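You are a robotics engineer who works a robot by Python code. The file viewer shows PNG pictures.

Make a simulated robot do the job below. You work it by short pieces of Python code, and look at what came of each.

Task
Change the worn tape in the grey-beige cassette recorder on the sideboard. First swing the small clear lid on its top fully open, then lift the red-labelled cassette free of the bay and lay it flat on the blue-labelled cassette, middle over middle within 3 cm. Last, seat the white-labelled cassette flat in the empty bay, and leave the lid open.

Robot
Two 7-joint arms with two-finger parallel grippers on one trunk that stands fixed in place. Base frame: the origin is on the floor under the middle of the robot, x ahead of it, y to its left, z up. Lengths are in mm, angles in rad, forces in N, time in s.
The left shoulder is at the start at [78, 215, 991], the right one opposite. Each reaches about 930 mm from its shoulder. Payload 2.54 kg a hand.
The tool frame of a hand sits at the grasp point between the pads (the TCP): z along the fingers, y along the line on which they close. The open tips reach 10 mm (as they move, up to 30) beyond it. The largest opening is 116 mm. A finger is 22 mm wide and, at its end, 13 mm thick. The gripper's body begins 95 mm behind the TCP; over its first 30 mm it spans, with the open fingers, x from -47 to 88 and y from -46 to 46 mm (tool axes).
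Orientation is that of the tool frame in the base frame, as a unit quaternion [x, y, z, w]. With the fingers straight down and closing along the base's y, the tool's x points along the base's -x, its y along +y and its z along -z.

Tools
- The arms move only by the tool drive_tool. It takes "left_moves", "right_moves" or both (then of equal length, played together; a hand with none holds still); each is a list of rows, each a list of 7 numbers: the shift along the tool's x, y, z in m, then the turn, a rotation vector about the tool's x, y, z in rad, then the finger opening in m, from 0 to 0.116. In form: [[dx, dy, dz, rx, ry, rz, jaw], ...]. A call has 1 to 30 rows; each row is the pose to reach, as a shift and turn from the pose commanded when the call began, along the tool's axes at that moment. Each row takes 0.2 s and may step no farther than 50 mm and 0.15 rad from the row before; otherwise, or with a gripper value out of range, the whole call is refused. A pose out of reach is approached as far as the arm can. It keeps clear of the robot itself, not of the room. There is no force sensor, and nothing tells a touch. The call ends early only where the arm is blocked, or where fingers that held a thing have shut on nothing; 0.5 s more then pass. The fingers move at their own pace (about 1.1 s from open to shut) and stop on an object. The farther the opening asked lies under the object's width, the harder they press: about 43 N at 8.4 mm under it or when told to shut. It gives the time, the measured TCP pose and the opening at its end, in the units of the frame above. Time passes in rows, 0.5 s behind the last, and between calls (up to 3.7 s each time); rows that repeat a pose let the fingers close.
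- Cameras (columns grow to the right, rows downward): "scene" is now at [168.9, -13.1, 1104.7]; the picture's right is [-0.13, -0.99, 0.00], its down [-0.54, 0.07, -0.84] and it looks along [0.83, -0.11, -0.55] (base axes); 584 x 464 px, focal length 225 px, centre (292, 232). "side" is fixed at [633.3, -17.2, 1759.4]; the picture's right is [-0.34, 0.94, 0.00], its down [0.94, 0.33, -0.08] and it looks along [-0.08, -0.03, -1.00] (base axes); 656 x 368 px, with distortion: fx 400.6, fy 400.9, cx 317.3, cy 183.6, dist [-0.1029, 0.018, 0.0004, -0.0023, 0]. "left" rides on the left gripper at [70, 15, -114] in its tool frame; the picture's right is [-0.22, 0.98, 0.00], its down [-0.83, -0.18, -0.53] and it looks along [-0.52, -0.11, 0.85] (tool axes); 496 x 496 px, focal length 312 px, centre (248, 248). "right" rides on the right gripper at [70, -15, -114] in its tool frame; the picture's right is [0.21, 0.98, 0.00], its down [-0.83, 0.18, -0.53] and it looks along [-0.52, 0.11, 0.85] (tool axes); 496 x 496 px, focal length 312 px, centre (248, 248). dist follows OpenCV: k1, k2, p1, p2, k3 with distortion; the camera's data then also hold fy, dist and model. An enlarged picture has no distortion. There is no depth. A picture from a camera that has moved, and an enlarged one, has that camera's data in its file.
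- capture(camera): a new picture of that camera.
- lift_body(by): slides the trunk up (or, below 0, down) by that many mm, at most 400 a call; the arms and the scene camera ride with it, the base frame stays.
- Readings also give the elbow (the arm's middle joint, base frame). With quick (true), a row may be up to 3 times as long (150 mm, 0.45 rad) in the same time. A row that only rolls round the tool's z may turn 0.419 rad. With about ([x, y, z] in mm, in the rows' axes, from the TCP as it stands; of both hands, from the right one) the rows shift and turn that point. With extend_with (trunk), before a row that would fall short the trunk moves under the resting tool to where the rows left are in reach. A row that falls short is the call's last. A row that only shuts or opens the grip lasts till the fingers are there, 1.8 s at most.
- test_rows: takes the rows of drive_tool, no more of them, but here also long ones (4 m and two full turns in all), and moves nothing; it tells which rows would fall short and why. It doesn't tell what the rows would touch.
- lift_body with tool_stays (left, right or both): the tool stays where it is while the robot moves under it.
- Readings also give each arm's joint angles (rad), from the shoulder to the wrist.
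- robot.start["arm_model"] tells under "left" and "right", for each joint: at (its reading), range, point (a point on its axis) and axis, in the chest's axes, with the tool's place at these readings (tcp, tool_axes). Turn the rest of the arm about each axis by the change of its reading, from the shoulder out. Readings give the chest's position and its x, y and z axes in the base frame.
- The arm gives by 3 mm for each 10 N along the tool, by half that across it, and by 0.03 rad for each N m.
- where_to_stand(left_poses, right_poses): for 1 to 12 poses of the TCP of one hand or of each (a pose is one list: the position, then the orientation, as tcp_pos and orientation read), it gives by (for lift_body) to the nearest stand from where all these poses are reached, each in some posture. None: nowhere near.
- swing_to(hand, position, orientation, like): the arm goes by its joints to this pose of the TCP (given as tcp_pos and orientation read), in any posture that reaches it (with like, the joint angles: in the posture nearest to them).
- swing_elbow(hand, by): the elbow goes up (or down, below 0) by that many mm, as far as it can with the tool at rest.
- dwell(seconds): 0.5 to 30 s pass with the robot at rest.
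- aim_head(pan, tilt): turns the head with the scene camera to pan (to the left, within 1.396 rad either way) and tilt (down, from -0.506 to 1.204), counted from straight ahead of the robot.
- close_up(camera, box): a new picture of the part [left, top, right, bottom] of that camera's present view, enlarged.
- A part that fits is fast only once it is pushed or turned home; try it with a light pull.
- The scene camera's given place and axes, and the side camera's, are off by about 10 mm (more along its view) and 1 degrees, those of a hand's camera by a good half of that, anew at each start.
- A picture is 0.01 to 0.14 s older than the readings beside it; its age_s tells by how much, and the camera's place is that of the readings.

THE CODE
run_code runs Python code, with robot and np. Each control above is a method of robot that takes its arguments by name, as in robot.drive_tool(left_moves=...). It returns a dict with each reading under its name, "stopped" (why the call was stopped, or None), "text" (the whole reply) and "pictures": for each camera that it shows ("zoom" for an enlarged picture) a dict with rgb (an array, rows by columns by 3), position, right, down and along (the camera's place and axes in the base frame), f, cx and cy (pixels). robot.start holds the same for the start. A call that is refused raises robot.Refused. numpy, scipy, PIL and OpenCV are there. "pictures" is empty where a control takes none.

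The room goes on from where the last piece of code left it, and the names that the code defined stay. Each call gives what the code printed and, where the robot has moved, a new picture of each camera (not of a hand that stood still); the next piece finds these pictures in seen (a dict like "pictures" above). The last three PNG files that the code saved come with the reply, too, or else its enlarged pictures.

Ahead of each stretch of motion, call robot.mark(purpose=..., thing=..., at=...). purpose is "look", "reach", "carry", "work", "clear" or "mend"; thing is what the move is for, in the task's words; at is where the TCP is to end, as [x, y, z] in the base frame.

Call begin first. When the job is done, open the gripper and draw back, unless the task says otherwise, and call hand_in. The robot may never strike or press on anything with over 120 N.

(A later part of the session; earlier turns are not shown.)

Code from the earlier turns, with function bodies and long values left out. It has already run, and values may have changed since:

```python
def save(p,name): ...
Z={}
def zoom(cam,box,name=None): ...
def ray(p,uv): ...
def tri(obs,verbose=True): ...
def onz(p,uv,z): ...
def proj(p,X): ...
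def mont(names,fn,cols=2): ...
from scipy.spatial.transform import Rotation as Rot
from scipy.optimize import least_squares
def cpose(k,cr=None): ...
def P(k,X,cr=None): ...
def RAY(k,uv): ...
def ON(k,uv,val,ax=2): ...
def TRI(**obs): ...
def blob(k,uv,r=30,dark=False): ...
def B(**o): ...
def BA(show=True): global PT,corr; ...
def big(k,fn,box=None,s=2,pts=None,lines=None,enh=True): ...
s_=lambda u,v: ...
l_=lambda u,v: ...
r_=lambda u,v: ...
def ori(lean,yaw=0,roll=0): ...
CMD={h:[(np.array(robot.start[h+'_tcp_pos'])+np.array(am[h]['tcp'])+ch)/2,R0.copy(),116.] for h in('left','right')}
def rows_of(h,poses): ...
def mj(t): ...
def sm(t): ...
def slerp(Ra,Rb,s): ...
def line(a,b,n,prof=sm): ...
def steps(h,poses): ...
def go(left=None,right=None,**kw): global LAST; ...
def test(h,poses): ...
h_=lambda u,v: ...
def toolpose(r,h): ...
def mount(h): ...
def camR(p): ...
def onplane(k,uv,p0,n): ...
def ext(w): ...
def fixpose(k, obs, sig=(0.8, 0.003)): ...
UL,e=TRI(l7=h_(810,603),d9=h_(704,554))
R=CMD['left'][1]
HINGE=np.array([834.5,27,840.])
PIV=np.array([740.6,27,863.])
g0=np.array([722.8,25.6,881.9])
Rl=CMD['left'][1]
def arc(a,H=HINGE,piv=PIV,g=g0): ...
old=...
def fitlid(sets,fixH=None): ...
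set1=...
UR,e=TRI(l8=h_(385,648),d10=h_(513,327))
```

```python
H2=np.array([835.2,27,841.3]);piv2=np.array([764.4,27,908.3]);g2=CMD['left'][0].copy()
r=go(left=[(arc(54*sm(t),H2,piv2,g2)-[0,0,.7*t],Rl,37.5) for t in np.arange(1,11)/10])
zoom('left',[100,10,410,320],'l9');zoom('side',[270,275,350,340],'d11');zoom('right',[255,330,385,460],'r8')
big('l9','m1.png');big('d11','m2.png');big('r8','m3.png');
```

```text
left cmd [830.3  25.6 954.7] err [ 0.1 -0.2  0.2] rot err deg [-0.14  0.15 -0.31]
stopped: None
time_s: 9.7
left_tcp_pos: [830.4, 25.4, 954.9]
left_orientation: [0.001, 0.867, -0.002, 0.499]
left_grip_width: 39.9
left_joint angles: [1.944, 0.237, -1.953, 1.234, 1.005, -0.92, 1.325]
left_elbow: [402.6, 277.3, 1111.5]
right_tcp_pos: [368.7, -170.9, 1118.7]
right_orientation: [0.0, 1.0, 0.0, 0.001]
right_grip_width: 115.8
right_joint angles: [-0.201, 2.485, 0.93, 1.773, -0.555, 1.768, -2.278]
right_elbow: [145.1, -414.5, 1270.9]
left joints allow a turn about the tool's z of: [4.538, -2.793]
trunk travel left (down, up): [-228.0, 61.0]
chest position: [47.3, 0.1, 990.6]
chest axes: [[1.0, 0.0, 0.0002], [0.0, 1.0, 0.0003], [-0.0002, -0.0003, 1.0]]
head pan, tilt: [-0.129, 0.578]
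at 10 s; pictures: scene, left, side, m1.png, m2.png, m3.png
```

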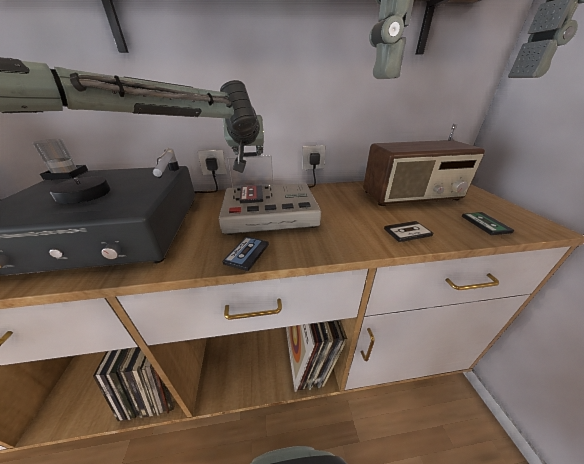

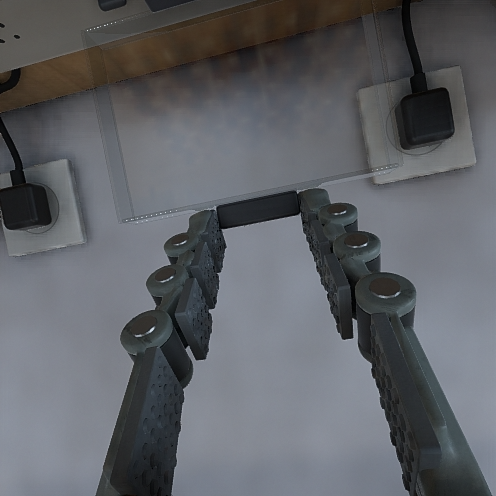

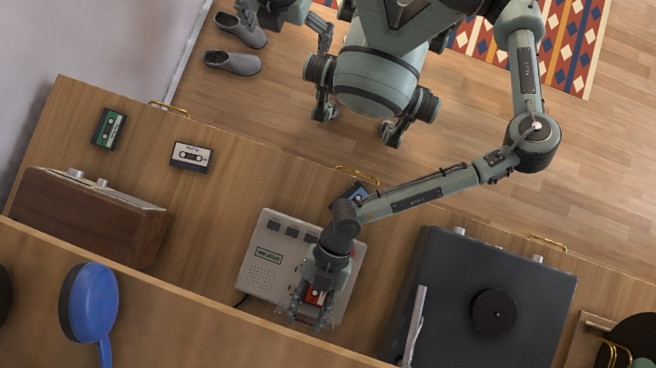

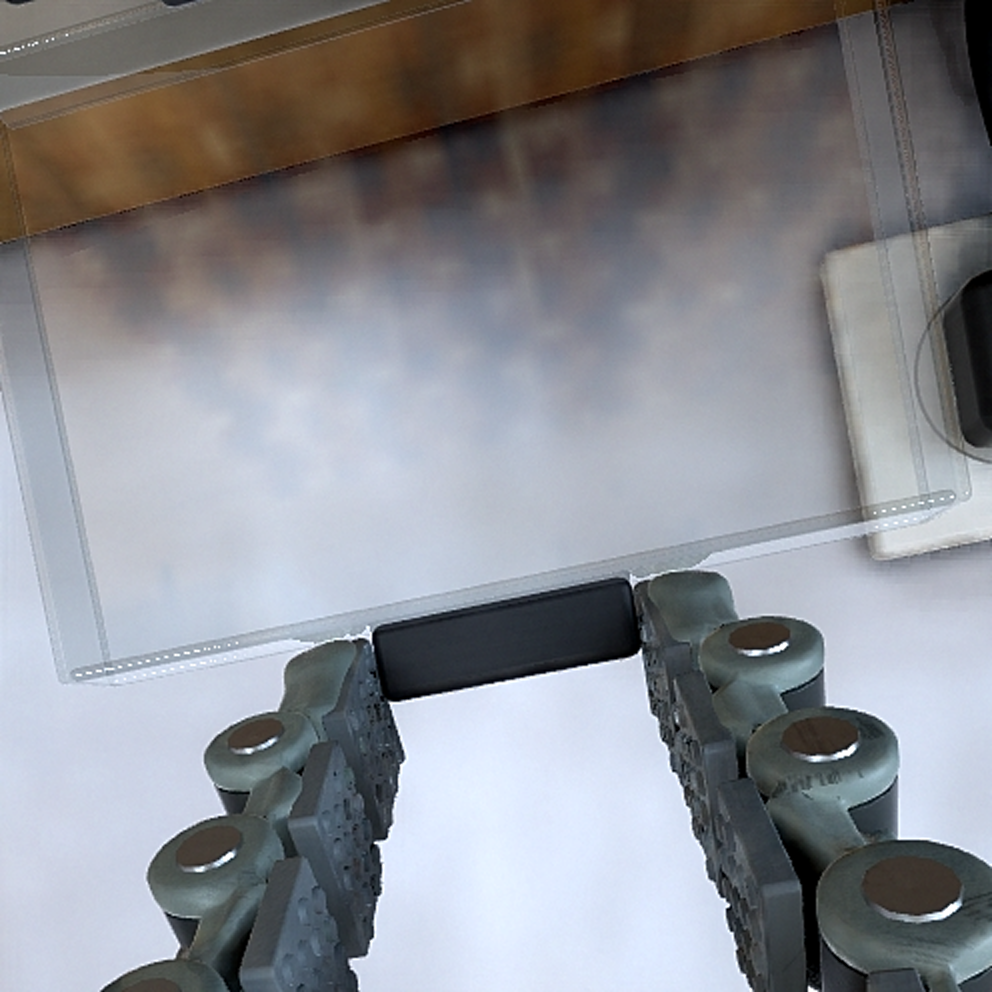

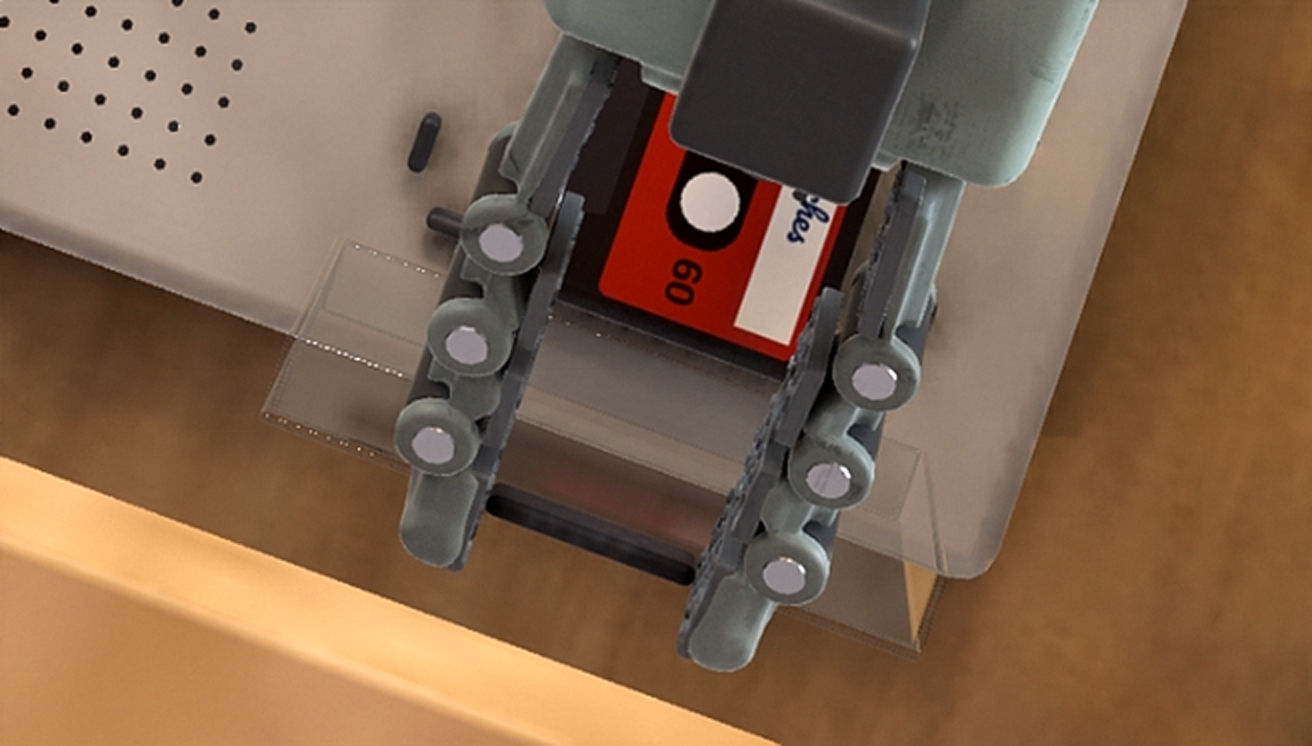

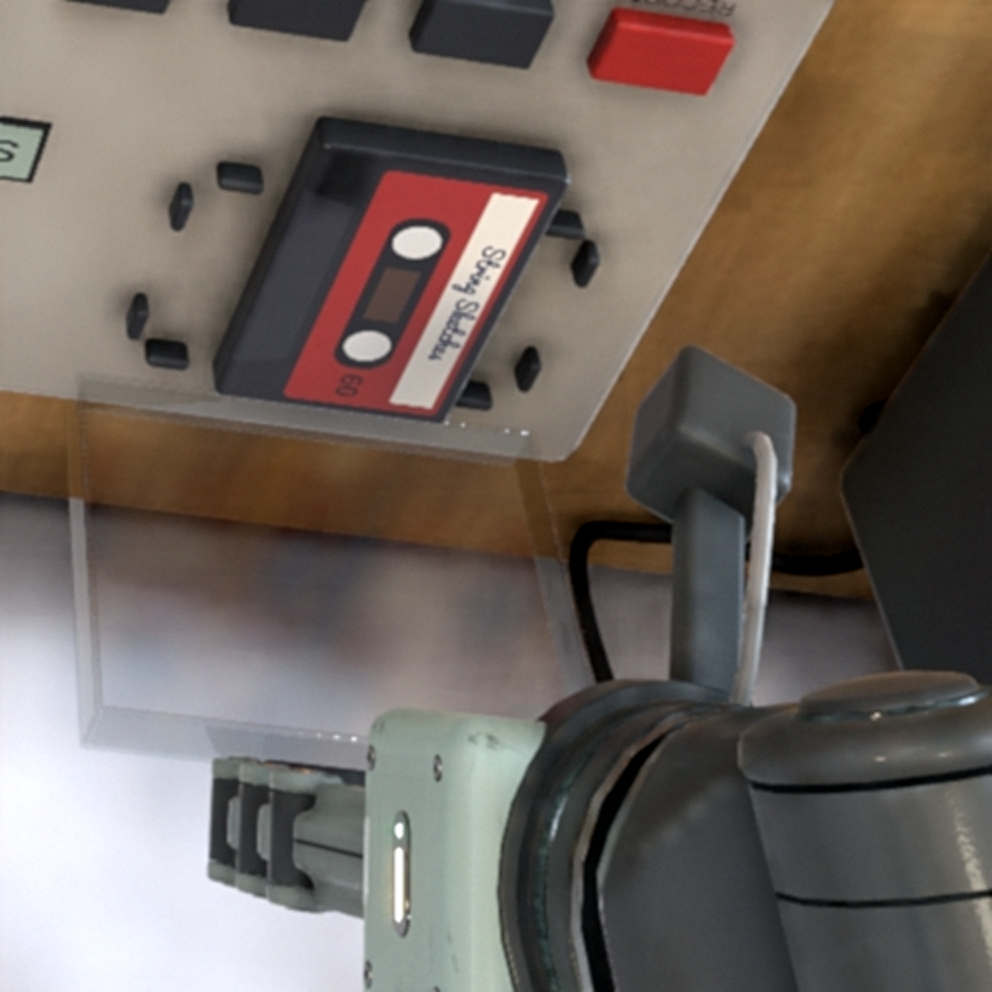

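```python
set2=[('d11','FRt',h_(260,419)),('d11','FRb',h_(291,336)),('d11','FLt',h_(922,656)),('d11','FLb',h_(950,574)),('l9','FRb',h_(59,684)),('l9','FLb',h_(973,499)),('r8','FRt',h_(81,746))]
x=fitlid([set1,set2])
print('recorder still?',[(n,(ON('d11',h_(*uv),PT[n][2])-PT[n]).round(1)) for n,uv in dict(gRB=(424,142),reel_far=(710,202)).items()])
g3=CMD['left'][0].copy();piv3=piv2+(g3-g2);H3=np.array([x[0],27,x[1]])
def arc3(a,k=.45):
    pv=H3+Rot.from_euler('y',a,degrees=True).apply(piv3-H3);Q=Rot.from_euler('y',a*k,degrees=True)
    return (pv+Q.apply(g3-piv3),Q.as_matrix()@Rl,37.5)
r=go(left=[arc3(13*sm(t)) for t in np.arange(1,6)/5])
zoom('left',[100,10,410,320],'l10');zoom('side',[270,275,350,340],'d12');zoom('right',[255,330,385,460],'r9')
big('l10','m1.png');big('d12','m2.png');big('r9','m3.png');
```

```text
hinge,angles [836.5 842.4  30.3  84.9] res [-1.4  1.3 -2.6  0.3 -0.1  1.7  1.3 -0.3 -1.8 -0.4  2.1 -1.3 -0.9  1.7
  0.4 -1.5 -0.3  0.1  1.3  0.8  0.1 -0.8  0.2 -1.9 -2.5  3.9 -0.2  0.8
 -3.7 -0.5  0.4 -2.5  0.1  3.3]
recorder still? [('gRB', array([ 0.2, -0.1,  0. ])), ('reel_far', array([ 0. , -0.2,  0. ]))]
left cmd [853.2  25.6 951.4] err [-4.7 -0.7  2.8] rot err deg [-0.01  0.15 -0.1 ]
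stopped: None
time_s: 11.0
left_tcp_pos: [848.5, 24.9, 954.2]
left_orientation: [0.0, 0.891, 0.0, 0.454]
left_grip_width: 39.9
left_joint angles: [1.918, 0.164, -1.922, 1.028, 1.211, -0.923, 1.093]
left_elbow: [407.5, 254.6, 1105.3]
right_tcp_pos: [368.8, -171.3, 1118.8]
right_orientation: [0.0, 1.0, 0.0, 0.001]
right_grip_width: 115.8
right_joint angles: [-0.201, 2.485, 0.93, 1.773, -0.555, 1.768, -2.278]
right_elbow: [145.1, -414.5, 1270.9]
left joints allow a turn about the tool's z of: [4.014, -2.793]
trunk travel left (down, up): [-228.0, 61.0]
chest position: [47.2, 0.2, 990.7]
chest axes: [[1.0, 0.0, 0.0017], [0.0, 1.0, -0.0001], [-0.0017, 0.0001, 1.0]]
head pan, tilt: [-0.129, 0.578]
at 11 s; pictures: scene, left, side, m1.png, m2.png, m3.png
```

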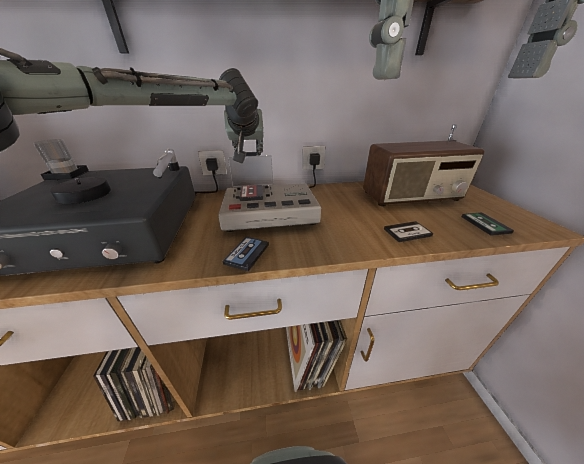

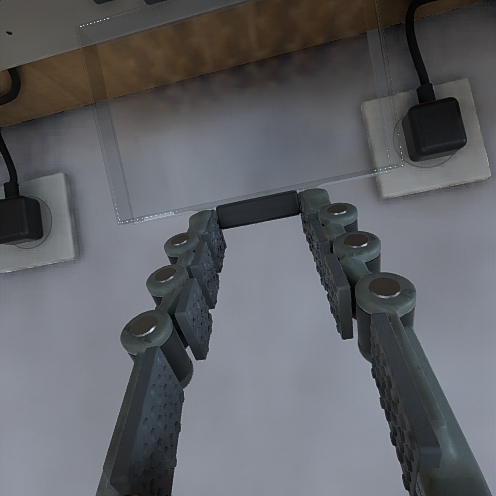

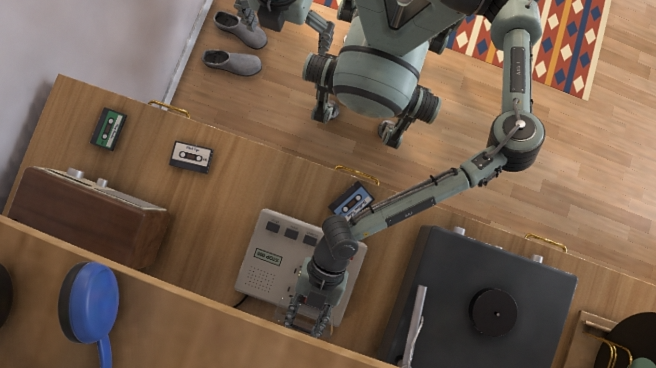

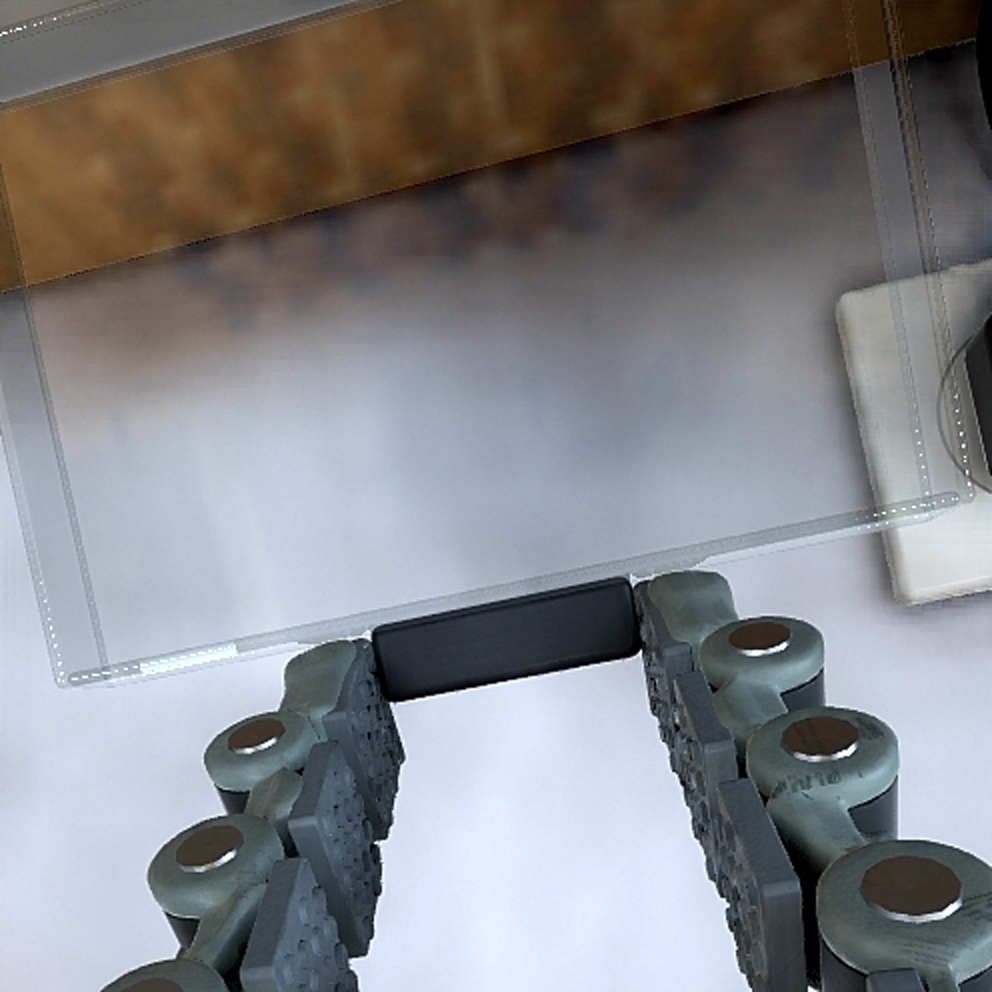

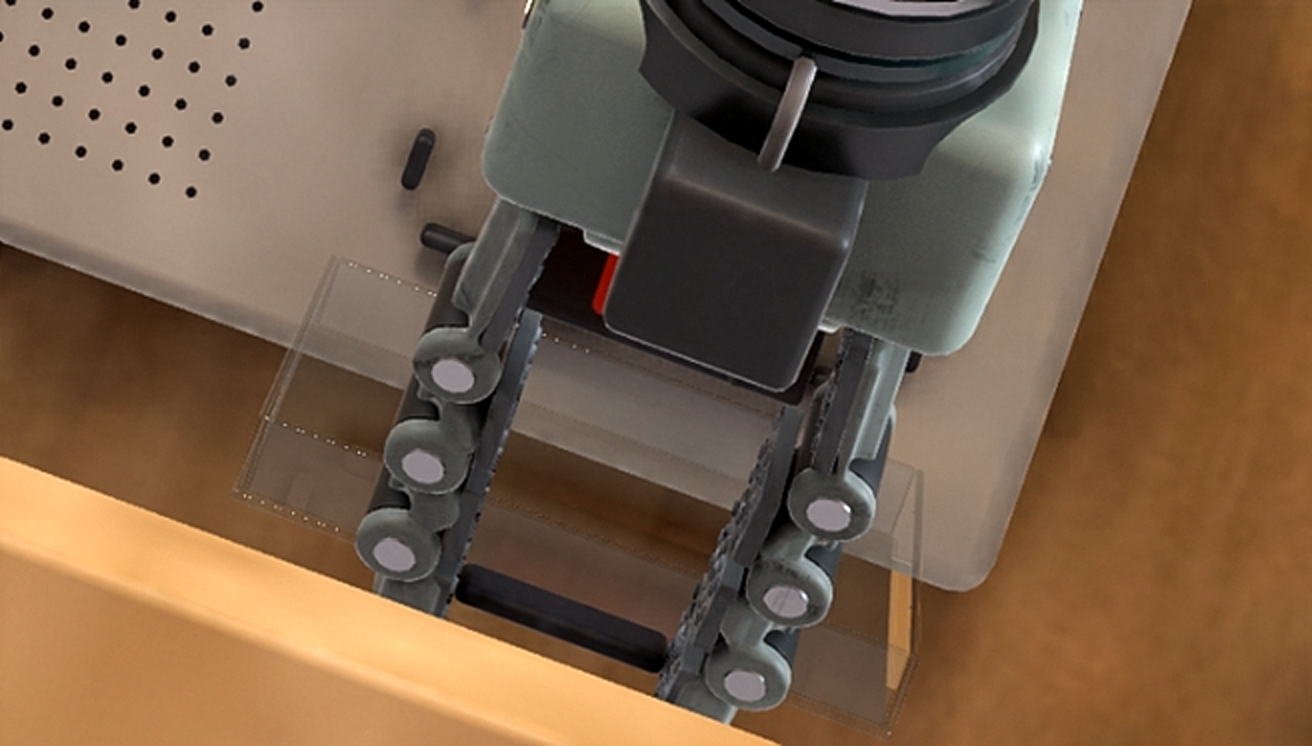

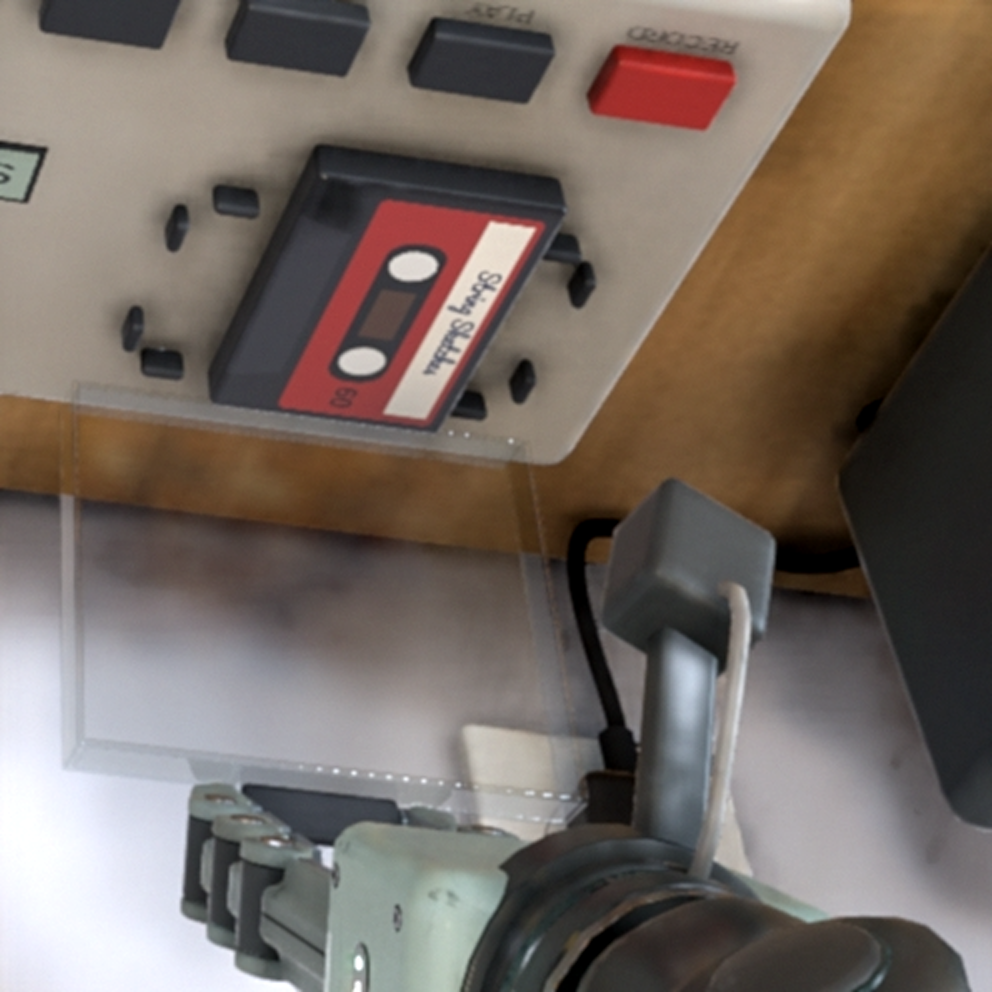

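```python
body=[('r9','gFR',(236,202)),('r9','gRF',(177,228)),('r9','gRB',(132,329)),('r9','gBR',(162,363)),('r9','gLF',(582,284)),('r9','gLB',(522,381)),('r9','reel_near',(413,266)),('r9','reel_far',(361,361)),('d12','gRB',(418,159))]
lid=[('d12','FRt',(233,493)),('d12','FRb',(261,412)),('d12','FLt',(891,737)),('d12','FLb',(920,655)),('r9','FRt',(63,768))]
print([(n,(P('r8',PT[n])*2-uv).round(1)) for n,uv in dict(gFR=(240,177),gRB=(137,315),gLB=(528,368),reel_near=(417,242),reel_far=(367,345)).items()])
def f(x):
    c=np.array([835,0,780.]);T=lambda X:c+Rot.from_euler('y',x[0],degrees=True).apply(X-c)+x[1:4]
    L=lambda X:H3+Rot.from_euler('y',x[4],degrees=True).apply(X-H3)
    return np.concatenate([P(k,T(PT[n]))-h_(*uv) for k,n,uv in body]+[P(k,T(L(old[n])))-h_(*uv) for k,n,uv in lid])
s=least_squares(f,[3,0,0,0,90]);print(s.x.round(2),s.fun.round(1))
```

```text
[('gFR', array([0.2, 0.3])), ('gRB', array([-0. ,  0.8])), ('gLB', array([-0.3,  1. ])), ('reel_near', array([ 0.5, -0.1])), ('reel_far', array([0.6, 0.7]))]
[ 3.46  0.48 -0.25 -0.58 88.4 ] [ 0.5  0.   0.3 -0.4  0.5 -1.   0.2 -0.7  0.   0.3  0.2 -0.2  0.3  0.3
  0.8 -0.3 -0.9  0.9 -0.4 -0.3  0.5 -0.8 -1.9  0.9 -0.  -0.4  0.7  1.1]
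at 11 s; pictures: none, as the robot has not moved
```

```python
tgt=arc3(4.0,.6)
robot.mark(purpose='mend',thing='cassette recorder: ease it back level, lid at its stop',at=tgt[0].round().tolist())
r=go(left=line(CMD['left'],tgt,6))
zoom('side',[270,275,350,340],'d13');zoom('right',[255,330,385,460],'r10')
a=big('d13',None,s=1.5,pts=[PT[n] for n in('gRB','gBR','reel_far')]);b=big('r10',None,s=1.5,pts=[PT[n] for n in('gFR','gRF','gRB','gBR','gLF','gLB','reel_near','reel_far')]);mont([a,b],'m1.png')
```

```text
left cmd [837.6  25.6 954.4] err [-0.3 -0.6  1. ] rot err deg [-0.11 -0.2   0.1 ]
stopped: None
time_s: 12.7
left_tcp_pos: [837.3, 25.0, 955.4]
left_orientation: [-0.002, 0.875, 0.0, 0.483]
left_grip_width: 39.9
left_joint angles: [1.939, 0.208, -1.951, 1.164, 1.077, -0.916, 1.257]
left_elbow: [402.4, 269.0, 1109.5]
right_tcp_pos: [369.3, -172.4, 1117.8]
right_orientation: [0.0, 1.0, 0.0, 0.001]
right_grip_width: 115.8
right_joint angles: [-0.201, 2.485, 0.93, 1.773, -0.555, 1.768, -2.278]
right_elbow: [145.1, -414.5, 1270.9]
left joints allow a turn about the tool's z of: [4.363, -2.793]
trunk travel left (down, up): [-228.0, 61.0]
chest position: [47.9, -0.5, 992.2]
chest axes: [[1.0, 0.0, 0.0005], [0.0, 1.0, 0.0001], [-0.0005, -0.0001, 1.0]]
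head pan, tilt: [-0.129, 0.578]
m1.png 984 744
at 13 s; pictures: scene, left, side, m1.png
```

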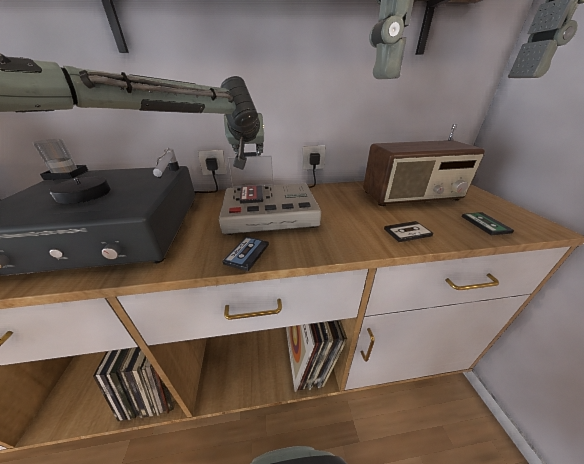

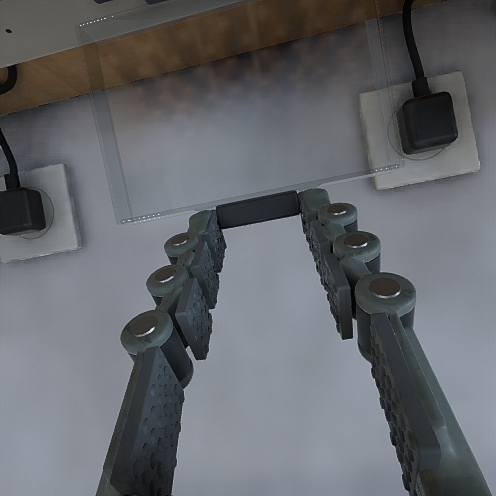

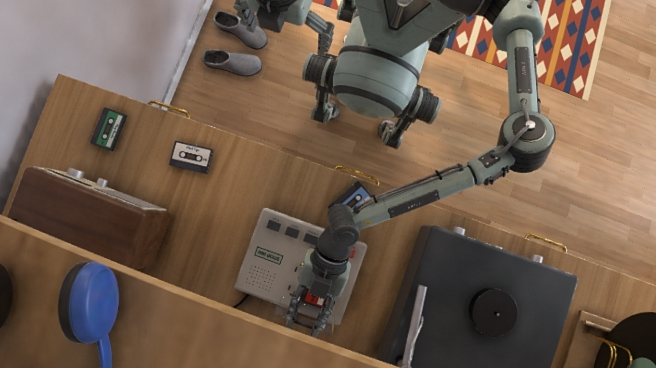

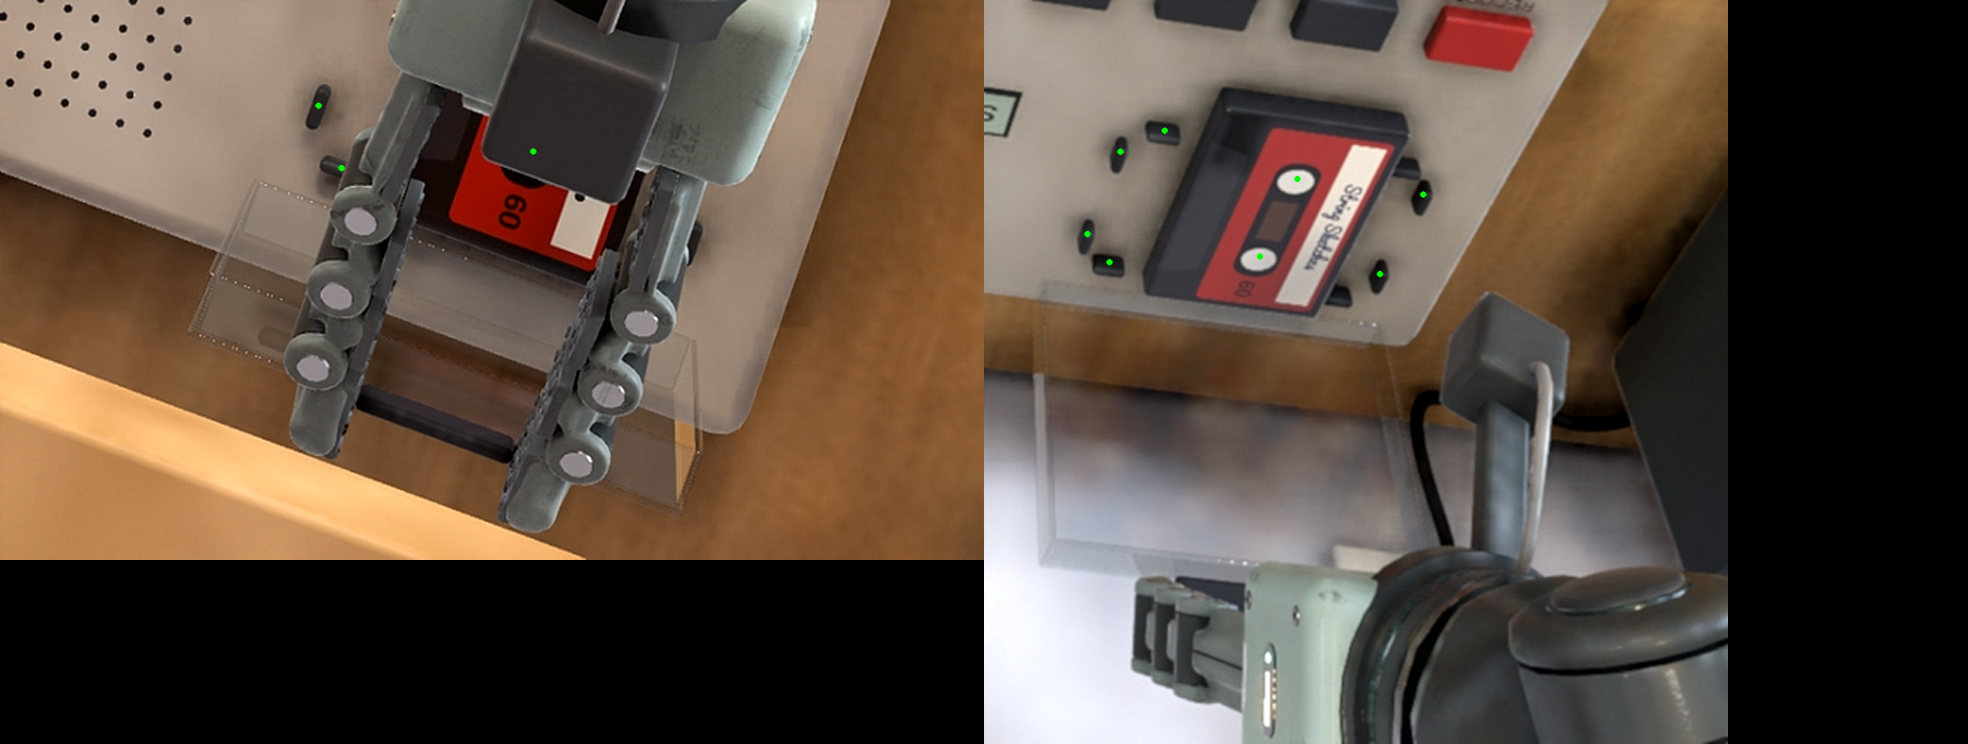

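```python
from math import comb
def bez(a,ctrl,b,n,prof=sm,rs=(0,1)):
    Q=np.array([a[0]]+list(ctrl)+[b[0]],float);m=len(Q)-1
    u=np.linspace(0,1,400);C=sum(comb(m,i)*(u**i*(1-u)**(m-i))[:,None]*Q[i] for i in range(m+1))
    L=np.r_[0,np.cumsum(np.linalg.norm(np.diff(C,axis=0),axis=1))];out=[]
    for t in np.arange(1,n+1)/n:
        s=prof(t);p=np.array([np.interp(s*L[-1],L,C[:,j]) for j in range(3)])
        out.append((p,slerp(a[1],b[1],float(np.clip((s-rs[0])/(rs[1]-rs[0]),0,1))),a[2]+(b[2]-a[2])*min(1,1.3*t)))
    return out
c=CMD['left']
robot.mark(purpose='clear',thing='small clear lid',at=c[0].round().tolist())
r=go(left=[(c[0],c[1],54)])
robot.mark(purpose='reach',thing='red-labelled cassette',at=[778,29,865])
path=bez(CMD['left'],[[778,29,992]],([774,29.4,886],ori(30,0.1),78),9,rs=(.05,.95));print(steps('left',path))
r=go(left=path)
zoom('left',[120,70,390,340],'l11');zoom('side',[275,260,355,330],'d14');zoom('right',[255,330,385,460],'r11');zoom('scene',[215,145,295,215],'s8')
big('l11','m1.png');big('d14','m2.png');big('s8','m3.png');
```

```text
left cmd [837.6  25.6 954.4] err [-0.  -0.2  0.6] rot err deg [-0.01 -0.14  0.16]
stopped: None
time_s: 13.4
left_tcp_pos: [837.6, 25.4, 955.0]
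left_orientation: [-0.002, 0.876, 0.001, 0.483]
left_grip_width: 53.6
left_joint angles: [1.939, 0.208, -1.95, 1.159, 1.084, -0.918, 1.25]
left_elbow: [407.0, 268.1, 1111.6]
right_tcp_pos: [369.4, -172.4, 1117.8]
right_orientation: [0.0, 1.0, 0.0, 0.001]
right_grip_width: 115.8
right_joint angles: [-0.201, 2.485, 0.93, 1.773, -0.555, 1.768, -2.278]
right_elbow: [145.1, -414.5, 1270.9]
left joints allow a turn about the tool's z of: [4.363, -2.793]
trunk travel left (down, up): [-228.0, 61.0]
chest position: [48.0, -0.4, 992.1]
chest axes: [[1.0, 0.0, 0.0004], [0.0, 1.0, 0.0], [-0.0004, 0.0, 1.0]]
head pan, tilt: [-0.129, 0.578]
(np.float64(20.431947830148186), 0.08883862837244422)
left cmd [774.   29.4 886. ] err [-1.3  0.3  0.3] rot err deg [-0.14  0.09 -0.02]
stopped: None
time_s: 15.6
left_tcp_pos: [772.7, 29.7, 886.3]
left_orientation: [-0.001, 0.966, -0.001, 0.258]
left_grip_width: 77.8
left_joint angles: [1.888, 0.197, -1.859, 1.066, 1.546, -1.187, 0.906]
left_elbow: [410.0, 262.8, 1096.5]
right_tcp_pos: [369.7, -172.4, 1117.8]
right_orientation: [0.0, 1.0, 0.0, 0.001]
right_grip_width: 115.8
right_joint angles: [-0.201, 2.485, 0.932, 1.772, -0.555, 1.77, -2.278]
right_elbow: [145.1, -414.5, 1270.9]
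left joints allow a turn about the tool's z of: [3.84, -2.094]
trunk travel left (down, up): [-228.0, 61.0]
chest position: [48.2, -0.4, 991.8]
chest axes: [[1.0, 0.0, 0.0], [0.0, 1.0, 0.0], [0.0, 0.0, 1.0]]
head pan, tilt: [-0.129, 0.578]
at 16 s; pictures: scene, left, side, m1.png, m2.png, m3.png
```

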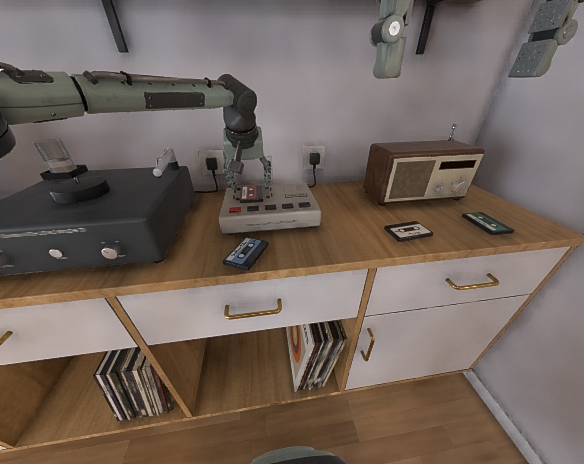

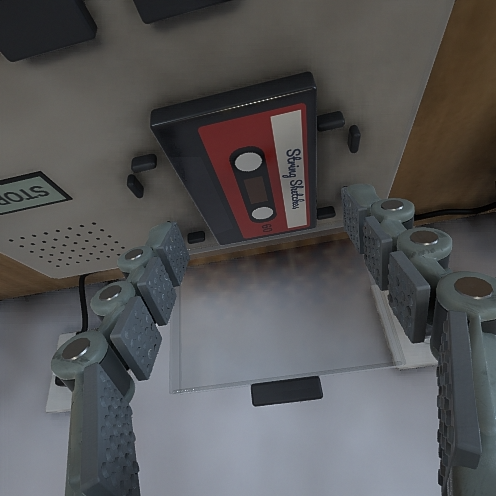

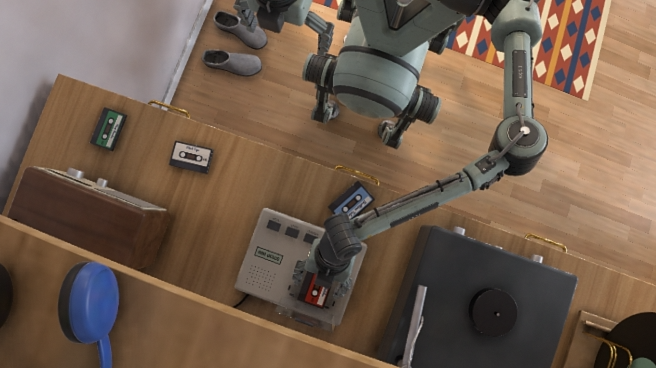

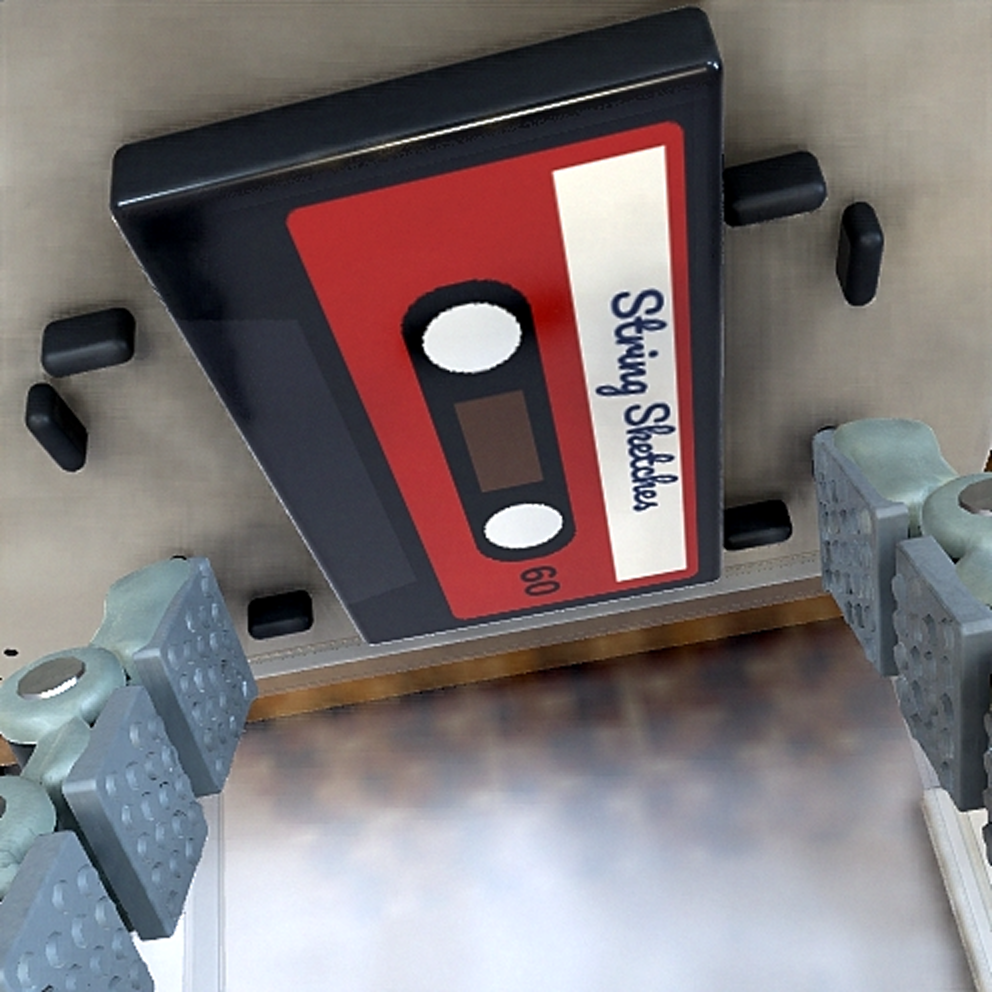

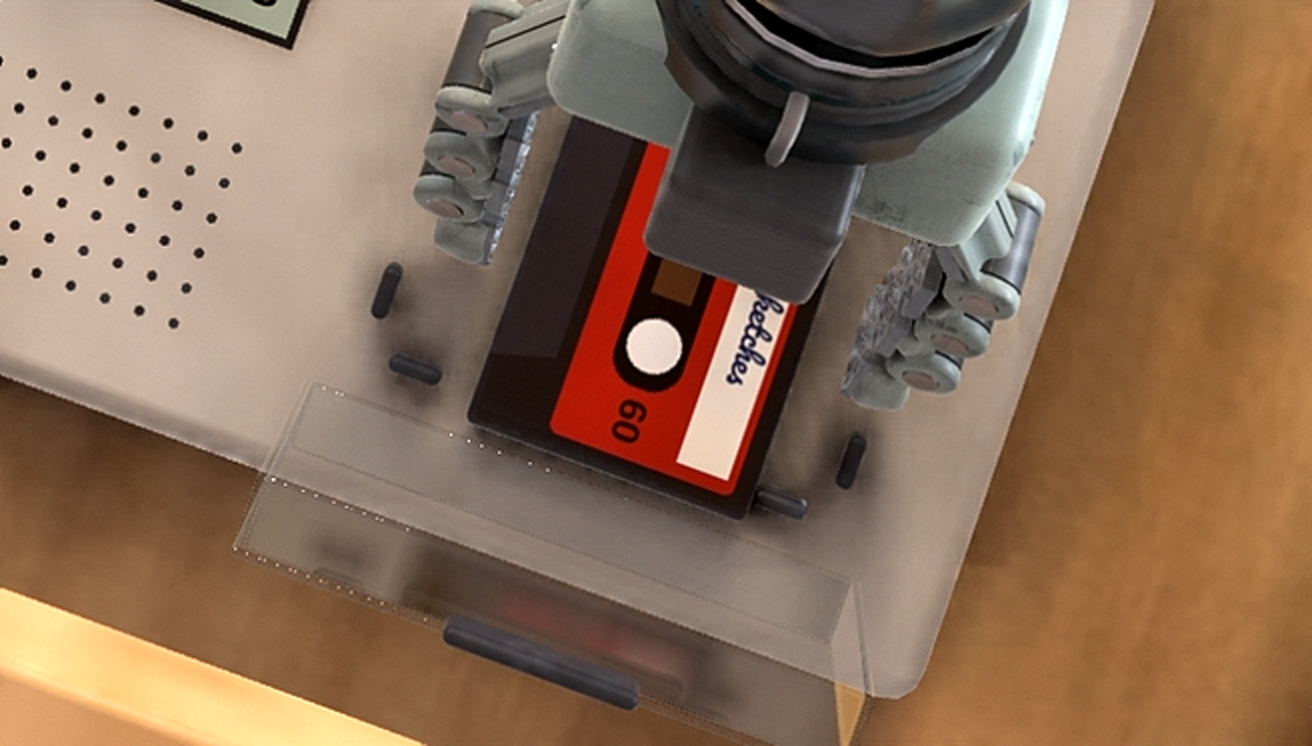

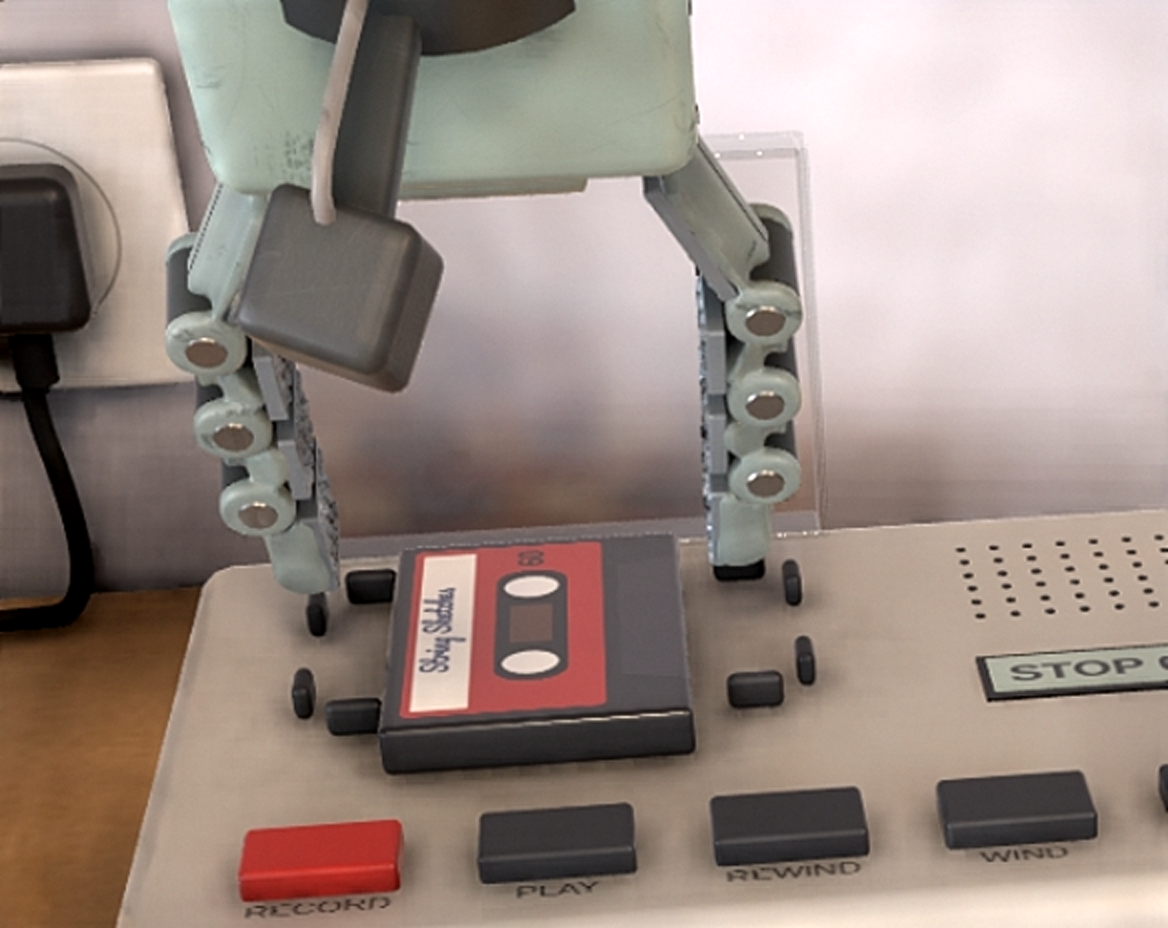

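```python
print('recorder still?',[(n,(ON('d14',h_(*uv),PT[n][2])-PT[n]).round(1)) for n,uv in dict(gRB=(387,291),gBR=(414,369),gLB=(851,461),reel_far=(654,346)).items()])
fixpose('l11',[(n,h_(*uv)) for n,uv in dict(gFR=(88,342),gRF=(56,426),gBR=(280,615),gLF=(860,253),reel_near=(472,338),reel_far=(523,526)).items()])
fixpose('s8',[(n,h_(*uv)) for n,uv in dict(gFR=(755,689),gRF=(806,660),gRB=(792,582),gLF=(303,693),reel_near=(530,662),reel_far=(531,586)).items()])
R=CMD['left'][1]
for nm,o in dict(UR=dict(l11=h_(259,692),d14=h_(489,266)),UL=dict(l11=h_(822,588),d14=h_(840,391)),LR=dict(l11=h_(208,557),s8=h_(708,566)),LL=dict(l11=h_(812,433),s8=h_(334,590))).items():
    X,e=TRI(**o);print(nm,X,e,(R.T@(X-CMD['left'][0])).round(1))
for nm,o in dict(Atop=dict(l11=h_(724,66),s8=h_(378,729)),Btop=dict(l11=h_(109,213),s8=h_(694,709)),Abot=dict(l11=h_(705,3),s8=h_(383,776)),Bbot=dict(l11=h_(114,147),s8=h_(697,753)),C=dict(l11=h_(367,645),d14=h_(466,421),s8=h_(675,533)),D=dict(l11=h_(721,583),d14=h_(746,522),s8=h_(402,549))).items(): print(nm,*TRI(**o))
fitlid([[('d14','FRt',h_(231,551)),('d14','FRb',h_(258,475)),('d14','FLb',h_(873,697))]],H3)
```

```text
recorder still? [('gRB', array([0.3, 0.1, 0. ])), ('gBR', array([ 0.5, -0.1,  0. ])), ('gLB', array([0.2, 0.1, 0. ])), ('reel_far', array([-0.1, -0.1,  0. ]))]
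l11 fix [ 0.2  0.2 -1.1] [0.03 0.07 0.03] res [ 0.4 -0.4 -0.1  0.2 -0.  -0.1 -0.8  0.2 -0.1 -0.3  0.8 -0. ]
s8 fix [ 0. -0.  0.] [-0.02  0.   -0.01] res [ 0.1 -0.1 -0.2  0.   0.2  0.1  0.2  0.2 -0.1 -0.1 -0.2 -0. ]
UR [793.8  -7.7 872.7] {'l11': 0.1, 'd14': 0.1} [-10.4 -37.1  21.4]
UL [793.2  70.5 872.7] {'l11': 0.1, 'd14': 0.1} [-10.   41.1  21.2]
LR [774.9  -7.4 861.4] {'l11': 0.4, 's8': 0.4} [ 11.6 -36.8  21.7]
LL [776.6  71.5 860. ] {'l11': 0.5, 's8': 0.5} [10.7 42.1 23.9]
Atop [731.6  62.3 848. ] {'l11': 0.1, 's8': 0.1}
Btop [732.5  -1.4 847.1] {'l11': 0.2, 's8': 0.2}
Abot [732.2  62.7 837.2] {'l11': 0.0, 's8': 0.0}
Bbot [732.2  -1.2 837.3] {'l11': 0.3, 's8': 0.3}
C [ 8.310e+02 -8.000e-01  8.471e+02] {'l11': 0.1, 'd14': 0.0, 's8': 0.1}
D [830.6  62.4 847.7] {'l11': 0.3, 'd14': 0.8, 's8': 0.6}
hinge,angles [834.5 840.   85.5] res [ 0.2  0.6  1.2 -1.2  1.4  1.6]
at 16 s; pictures: none, as the robot has not moved
```

```python
zoom('side',[270,275,350,340],'d15')
ims=[big(k,None,[90,90,520,373],s=1.6) for k in('d11','d12','d13','d15')]
mont(ims,'m1.png')
print(r['pictures'].keys())
```

```text
m1.png 688 453
dict_keys([])
at 16 s; pictures: m1.png
```

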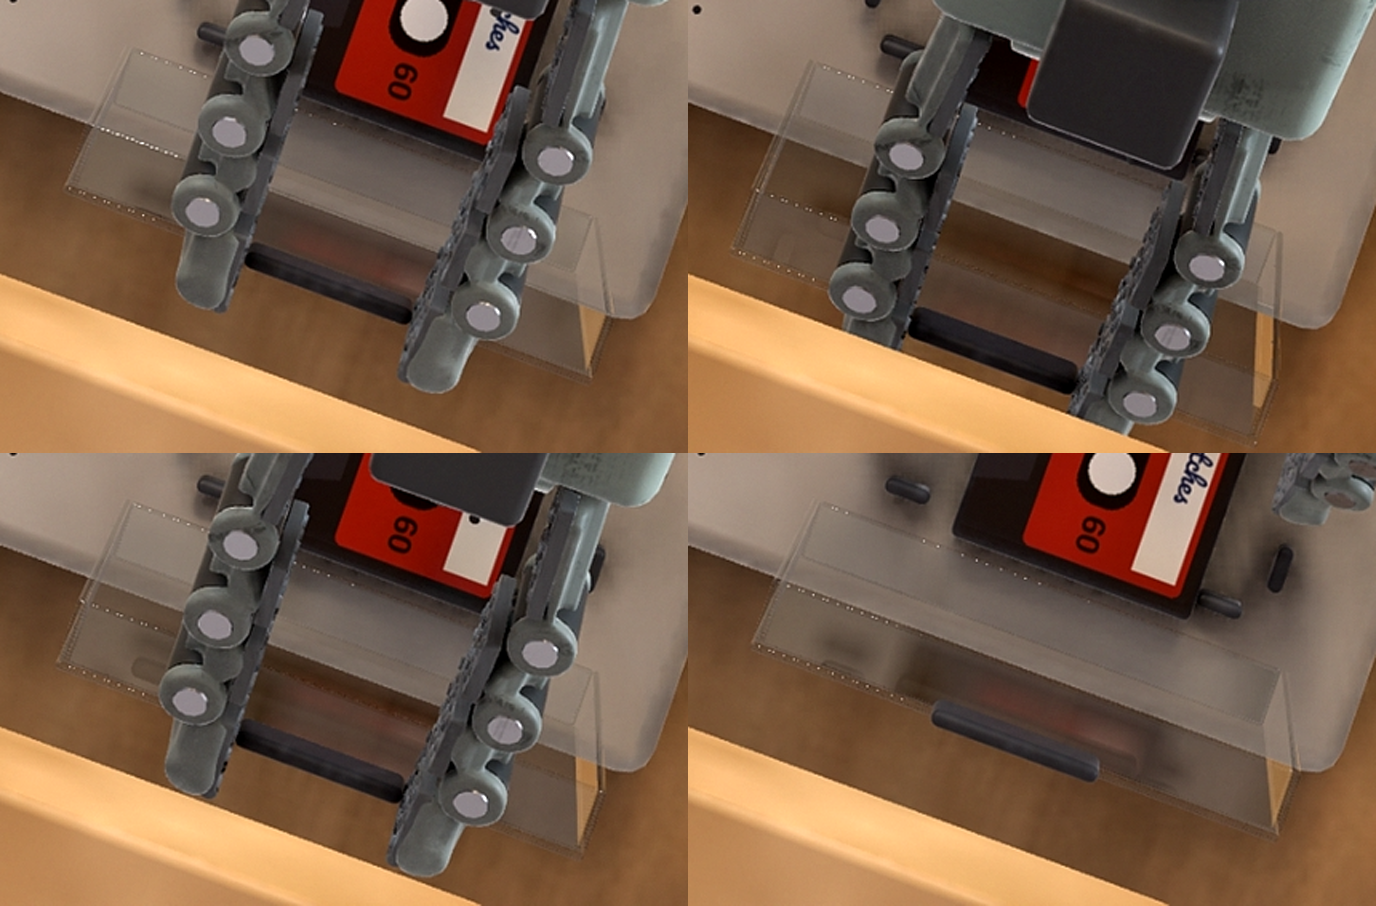

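```python
print('recorder front',ON('d2',(235,34),835),ON('d2',(492,124),835))
Rg=ori(30,0.1);gR=np.array([777.9,28.7,866.2])
r=go(left=line(CMD['left'],(gR,Rg,78),4)+[(gR,Rg,59)])
assert 60<r['left_grip_width']<66
mr=(PT['reel_near']+PT['reel_far'])/2;mb=(PT['blueN']+PT['blueF'])/2
dv=PT['blueF']-PT['blueN'];yb=np.degrees(np.arctan2(dv[1],dv[0]))
off=np.array([0.3,1.7,0]) # measured hand place minus commanded
Q=Rot.from_euler('z',yb-0.1,degrees=True)
pB=mb+[0,0,11]+Q.apply(gR+off-mr)-off;RB=ori(30,yb);print(pB,yb)
robot.mark(purpose='carry',thing='red-labelled cassette onto the blue-labelled cassette',at=pB.round().tolist())
path=bez(CMD['left'],[gR+[0,0,55],gR+[-15,0,50],pB+[5,0,90],pB+[-12,0,90]],(pB+[0,0,14],RB,59),14,rs=(.15,.85))
print(steps('left',path),[p[0].round().tolist() for p in path])
r=go(left=path)
zoom('left',[100,30,420,350],'l12');zoom('side',[305,165,395,245],'d16');zoom('scene',[205,205,295,280],'s9')
big('l12','m1.png');big('d16','m2.png');big('s9','m3.png');
```

```text
recorder front [ 659.2 -137.9  835. ] [657.  102.4 835. ]
left cmd [777.9  28.7 866.2] err [-1.5 -1.2 -0.2] rot err deg [-0.17  0.09  0.09]
stopped: None
time_s: 18.0
left_tcp_pos: [776.4, 27.5, 866.0]
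left_orientation: [-0.002, 0.966, -0.001, 0.258]
left_grip_width: 64.0
left_joint angles: [1.855, 0.19, -1.864, 1.058, 1.522, -1.164, 0.916]
left_elbow: [411.5, 261.0, 1083.3]
right_tcp_pos: [369.7, -172.4, 1117.6]
right_orientation: [0.0, 1.0, 0.0, 0.001]
right_grip_width: 115.8
right_joint angles: [-0.201, 2.487, 0.932, 1.773, -0.555, 1.77, -2.278]
right_elbow: [145.1, -414.5, 1270.9]
left joints allow a turn about the tool's z of: [3.84, -2.094]
trunk travel left (down, up): [-228.0, 61.0]
chest position: [48.2, -0.4, 991.8]
chest axes: [[1.0, 0.0, 0.0], [0.0, 1.0, 0.0], [0.0, 0.0, 1.0]]
head pan, tilt: [-0.129, 0.578]
[576.7719363   45.35058129 820.70243951] -29.033611819820205
(np.float64(29.879642791313753), 0.07729873760001532) [[778.0, 29.0, 870.0], [777.0, 29.0, 882.0], [769.0, 29.0, 897.0], [749.0, 31.0, 907.0], [723.0, 33.0, 910.0], [695.0, 35.0, 911.0], [665.0, 38.0, 910.0], [636.0, 40.0, 906.0], [608.0, 42.0, 900.0], [585.0, 44.0, 887.0], [575.0, 45.0, 868.0], [575.0, 45.0, 850.0], [576.0, 45.0, 839.0], [577.0, 45.0, 835.0]]
left cmd [576.8  45.4 834.7] err [-0.8 -0.9 -0.8] rot err deg [0.11 0.03 0.03]
stopped: None
time_s: 21.1
left_tcp_pos: [576.0, 44.5, 833.9]
left_orientation: [0.242, 0.935, -0.064, 0.25]
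left_grip_width: 64.0
left_joint angles: [1.932, 0.663, -1.857, 1.974, 1.41, -1.047, 0.883]
left_elbow: [348.8, 413.1, 1089.9]
right_tcp_pos: [369.8, -172.4, 1117.6]
right_orientation: [0.0, 1.0, 0.0, 0.001]
right_grip_width: 115.8
right_joint angles: [-0.201, 2.487, 0.932, 1.772, -0.555, 1.77, -2.278]
right_elbow: [146.1, -415.4, 1265.8]
left joints allow a turn about the tool's z of: [3.84, -2.094]
trunk travel left (down, up): [-228.0, 61.0]
chest position: [48.2, 0.2, 991.2]
chest axes: [[1.0, 0.0, -0.0001], [0.0, 1.0, 0.0], [0.0001, 0.0, 1.0]]
head pan, tilt: [-0.129, 0.578]
at 21 s; pictures: scene, left, side, m1.png, m2.png, m3.png
```

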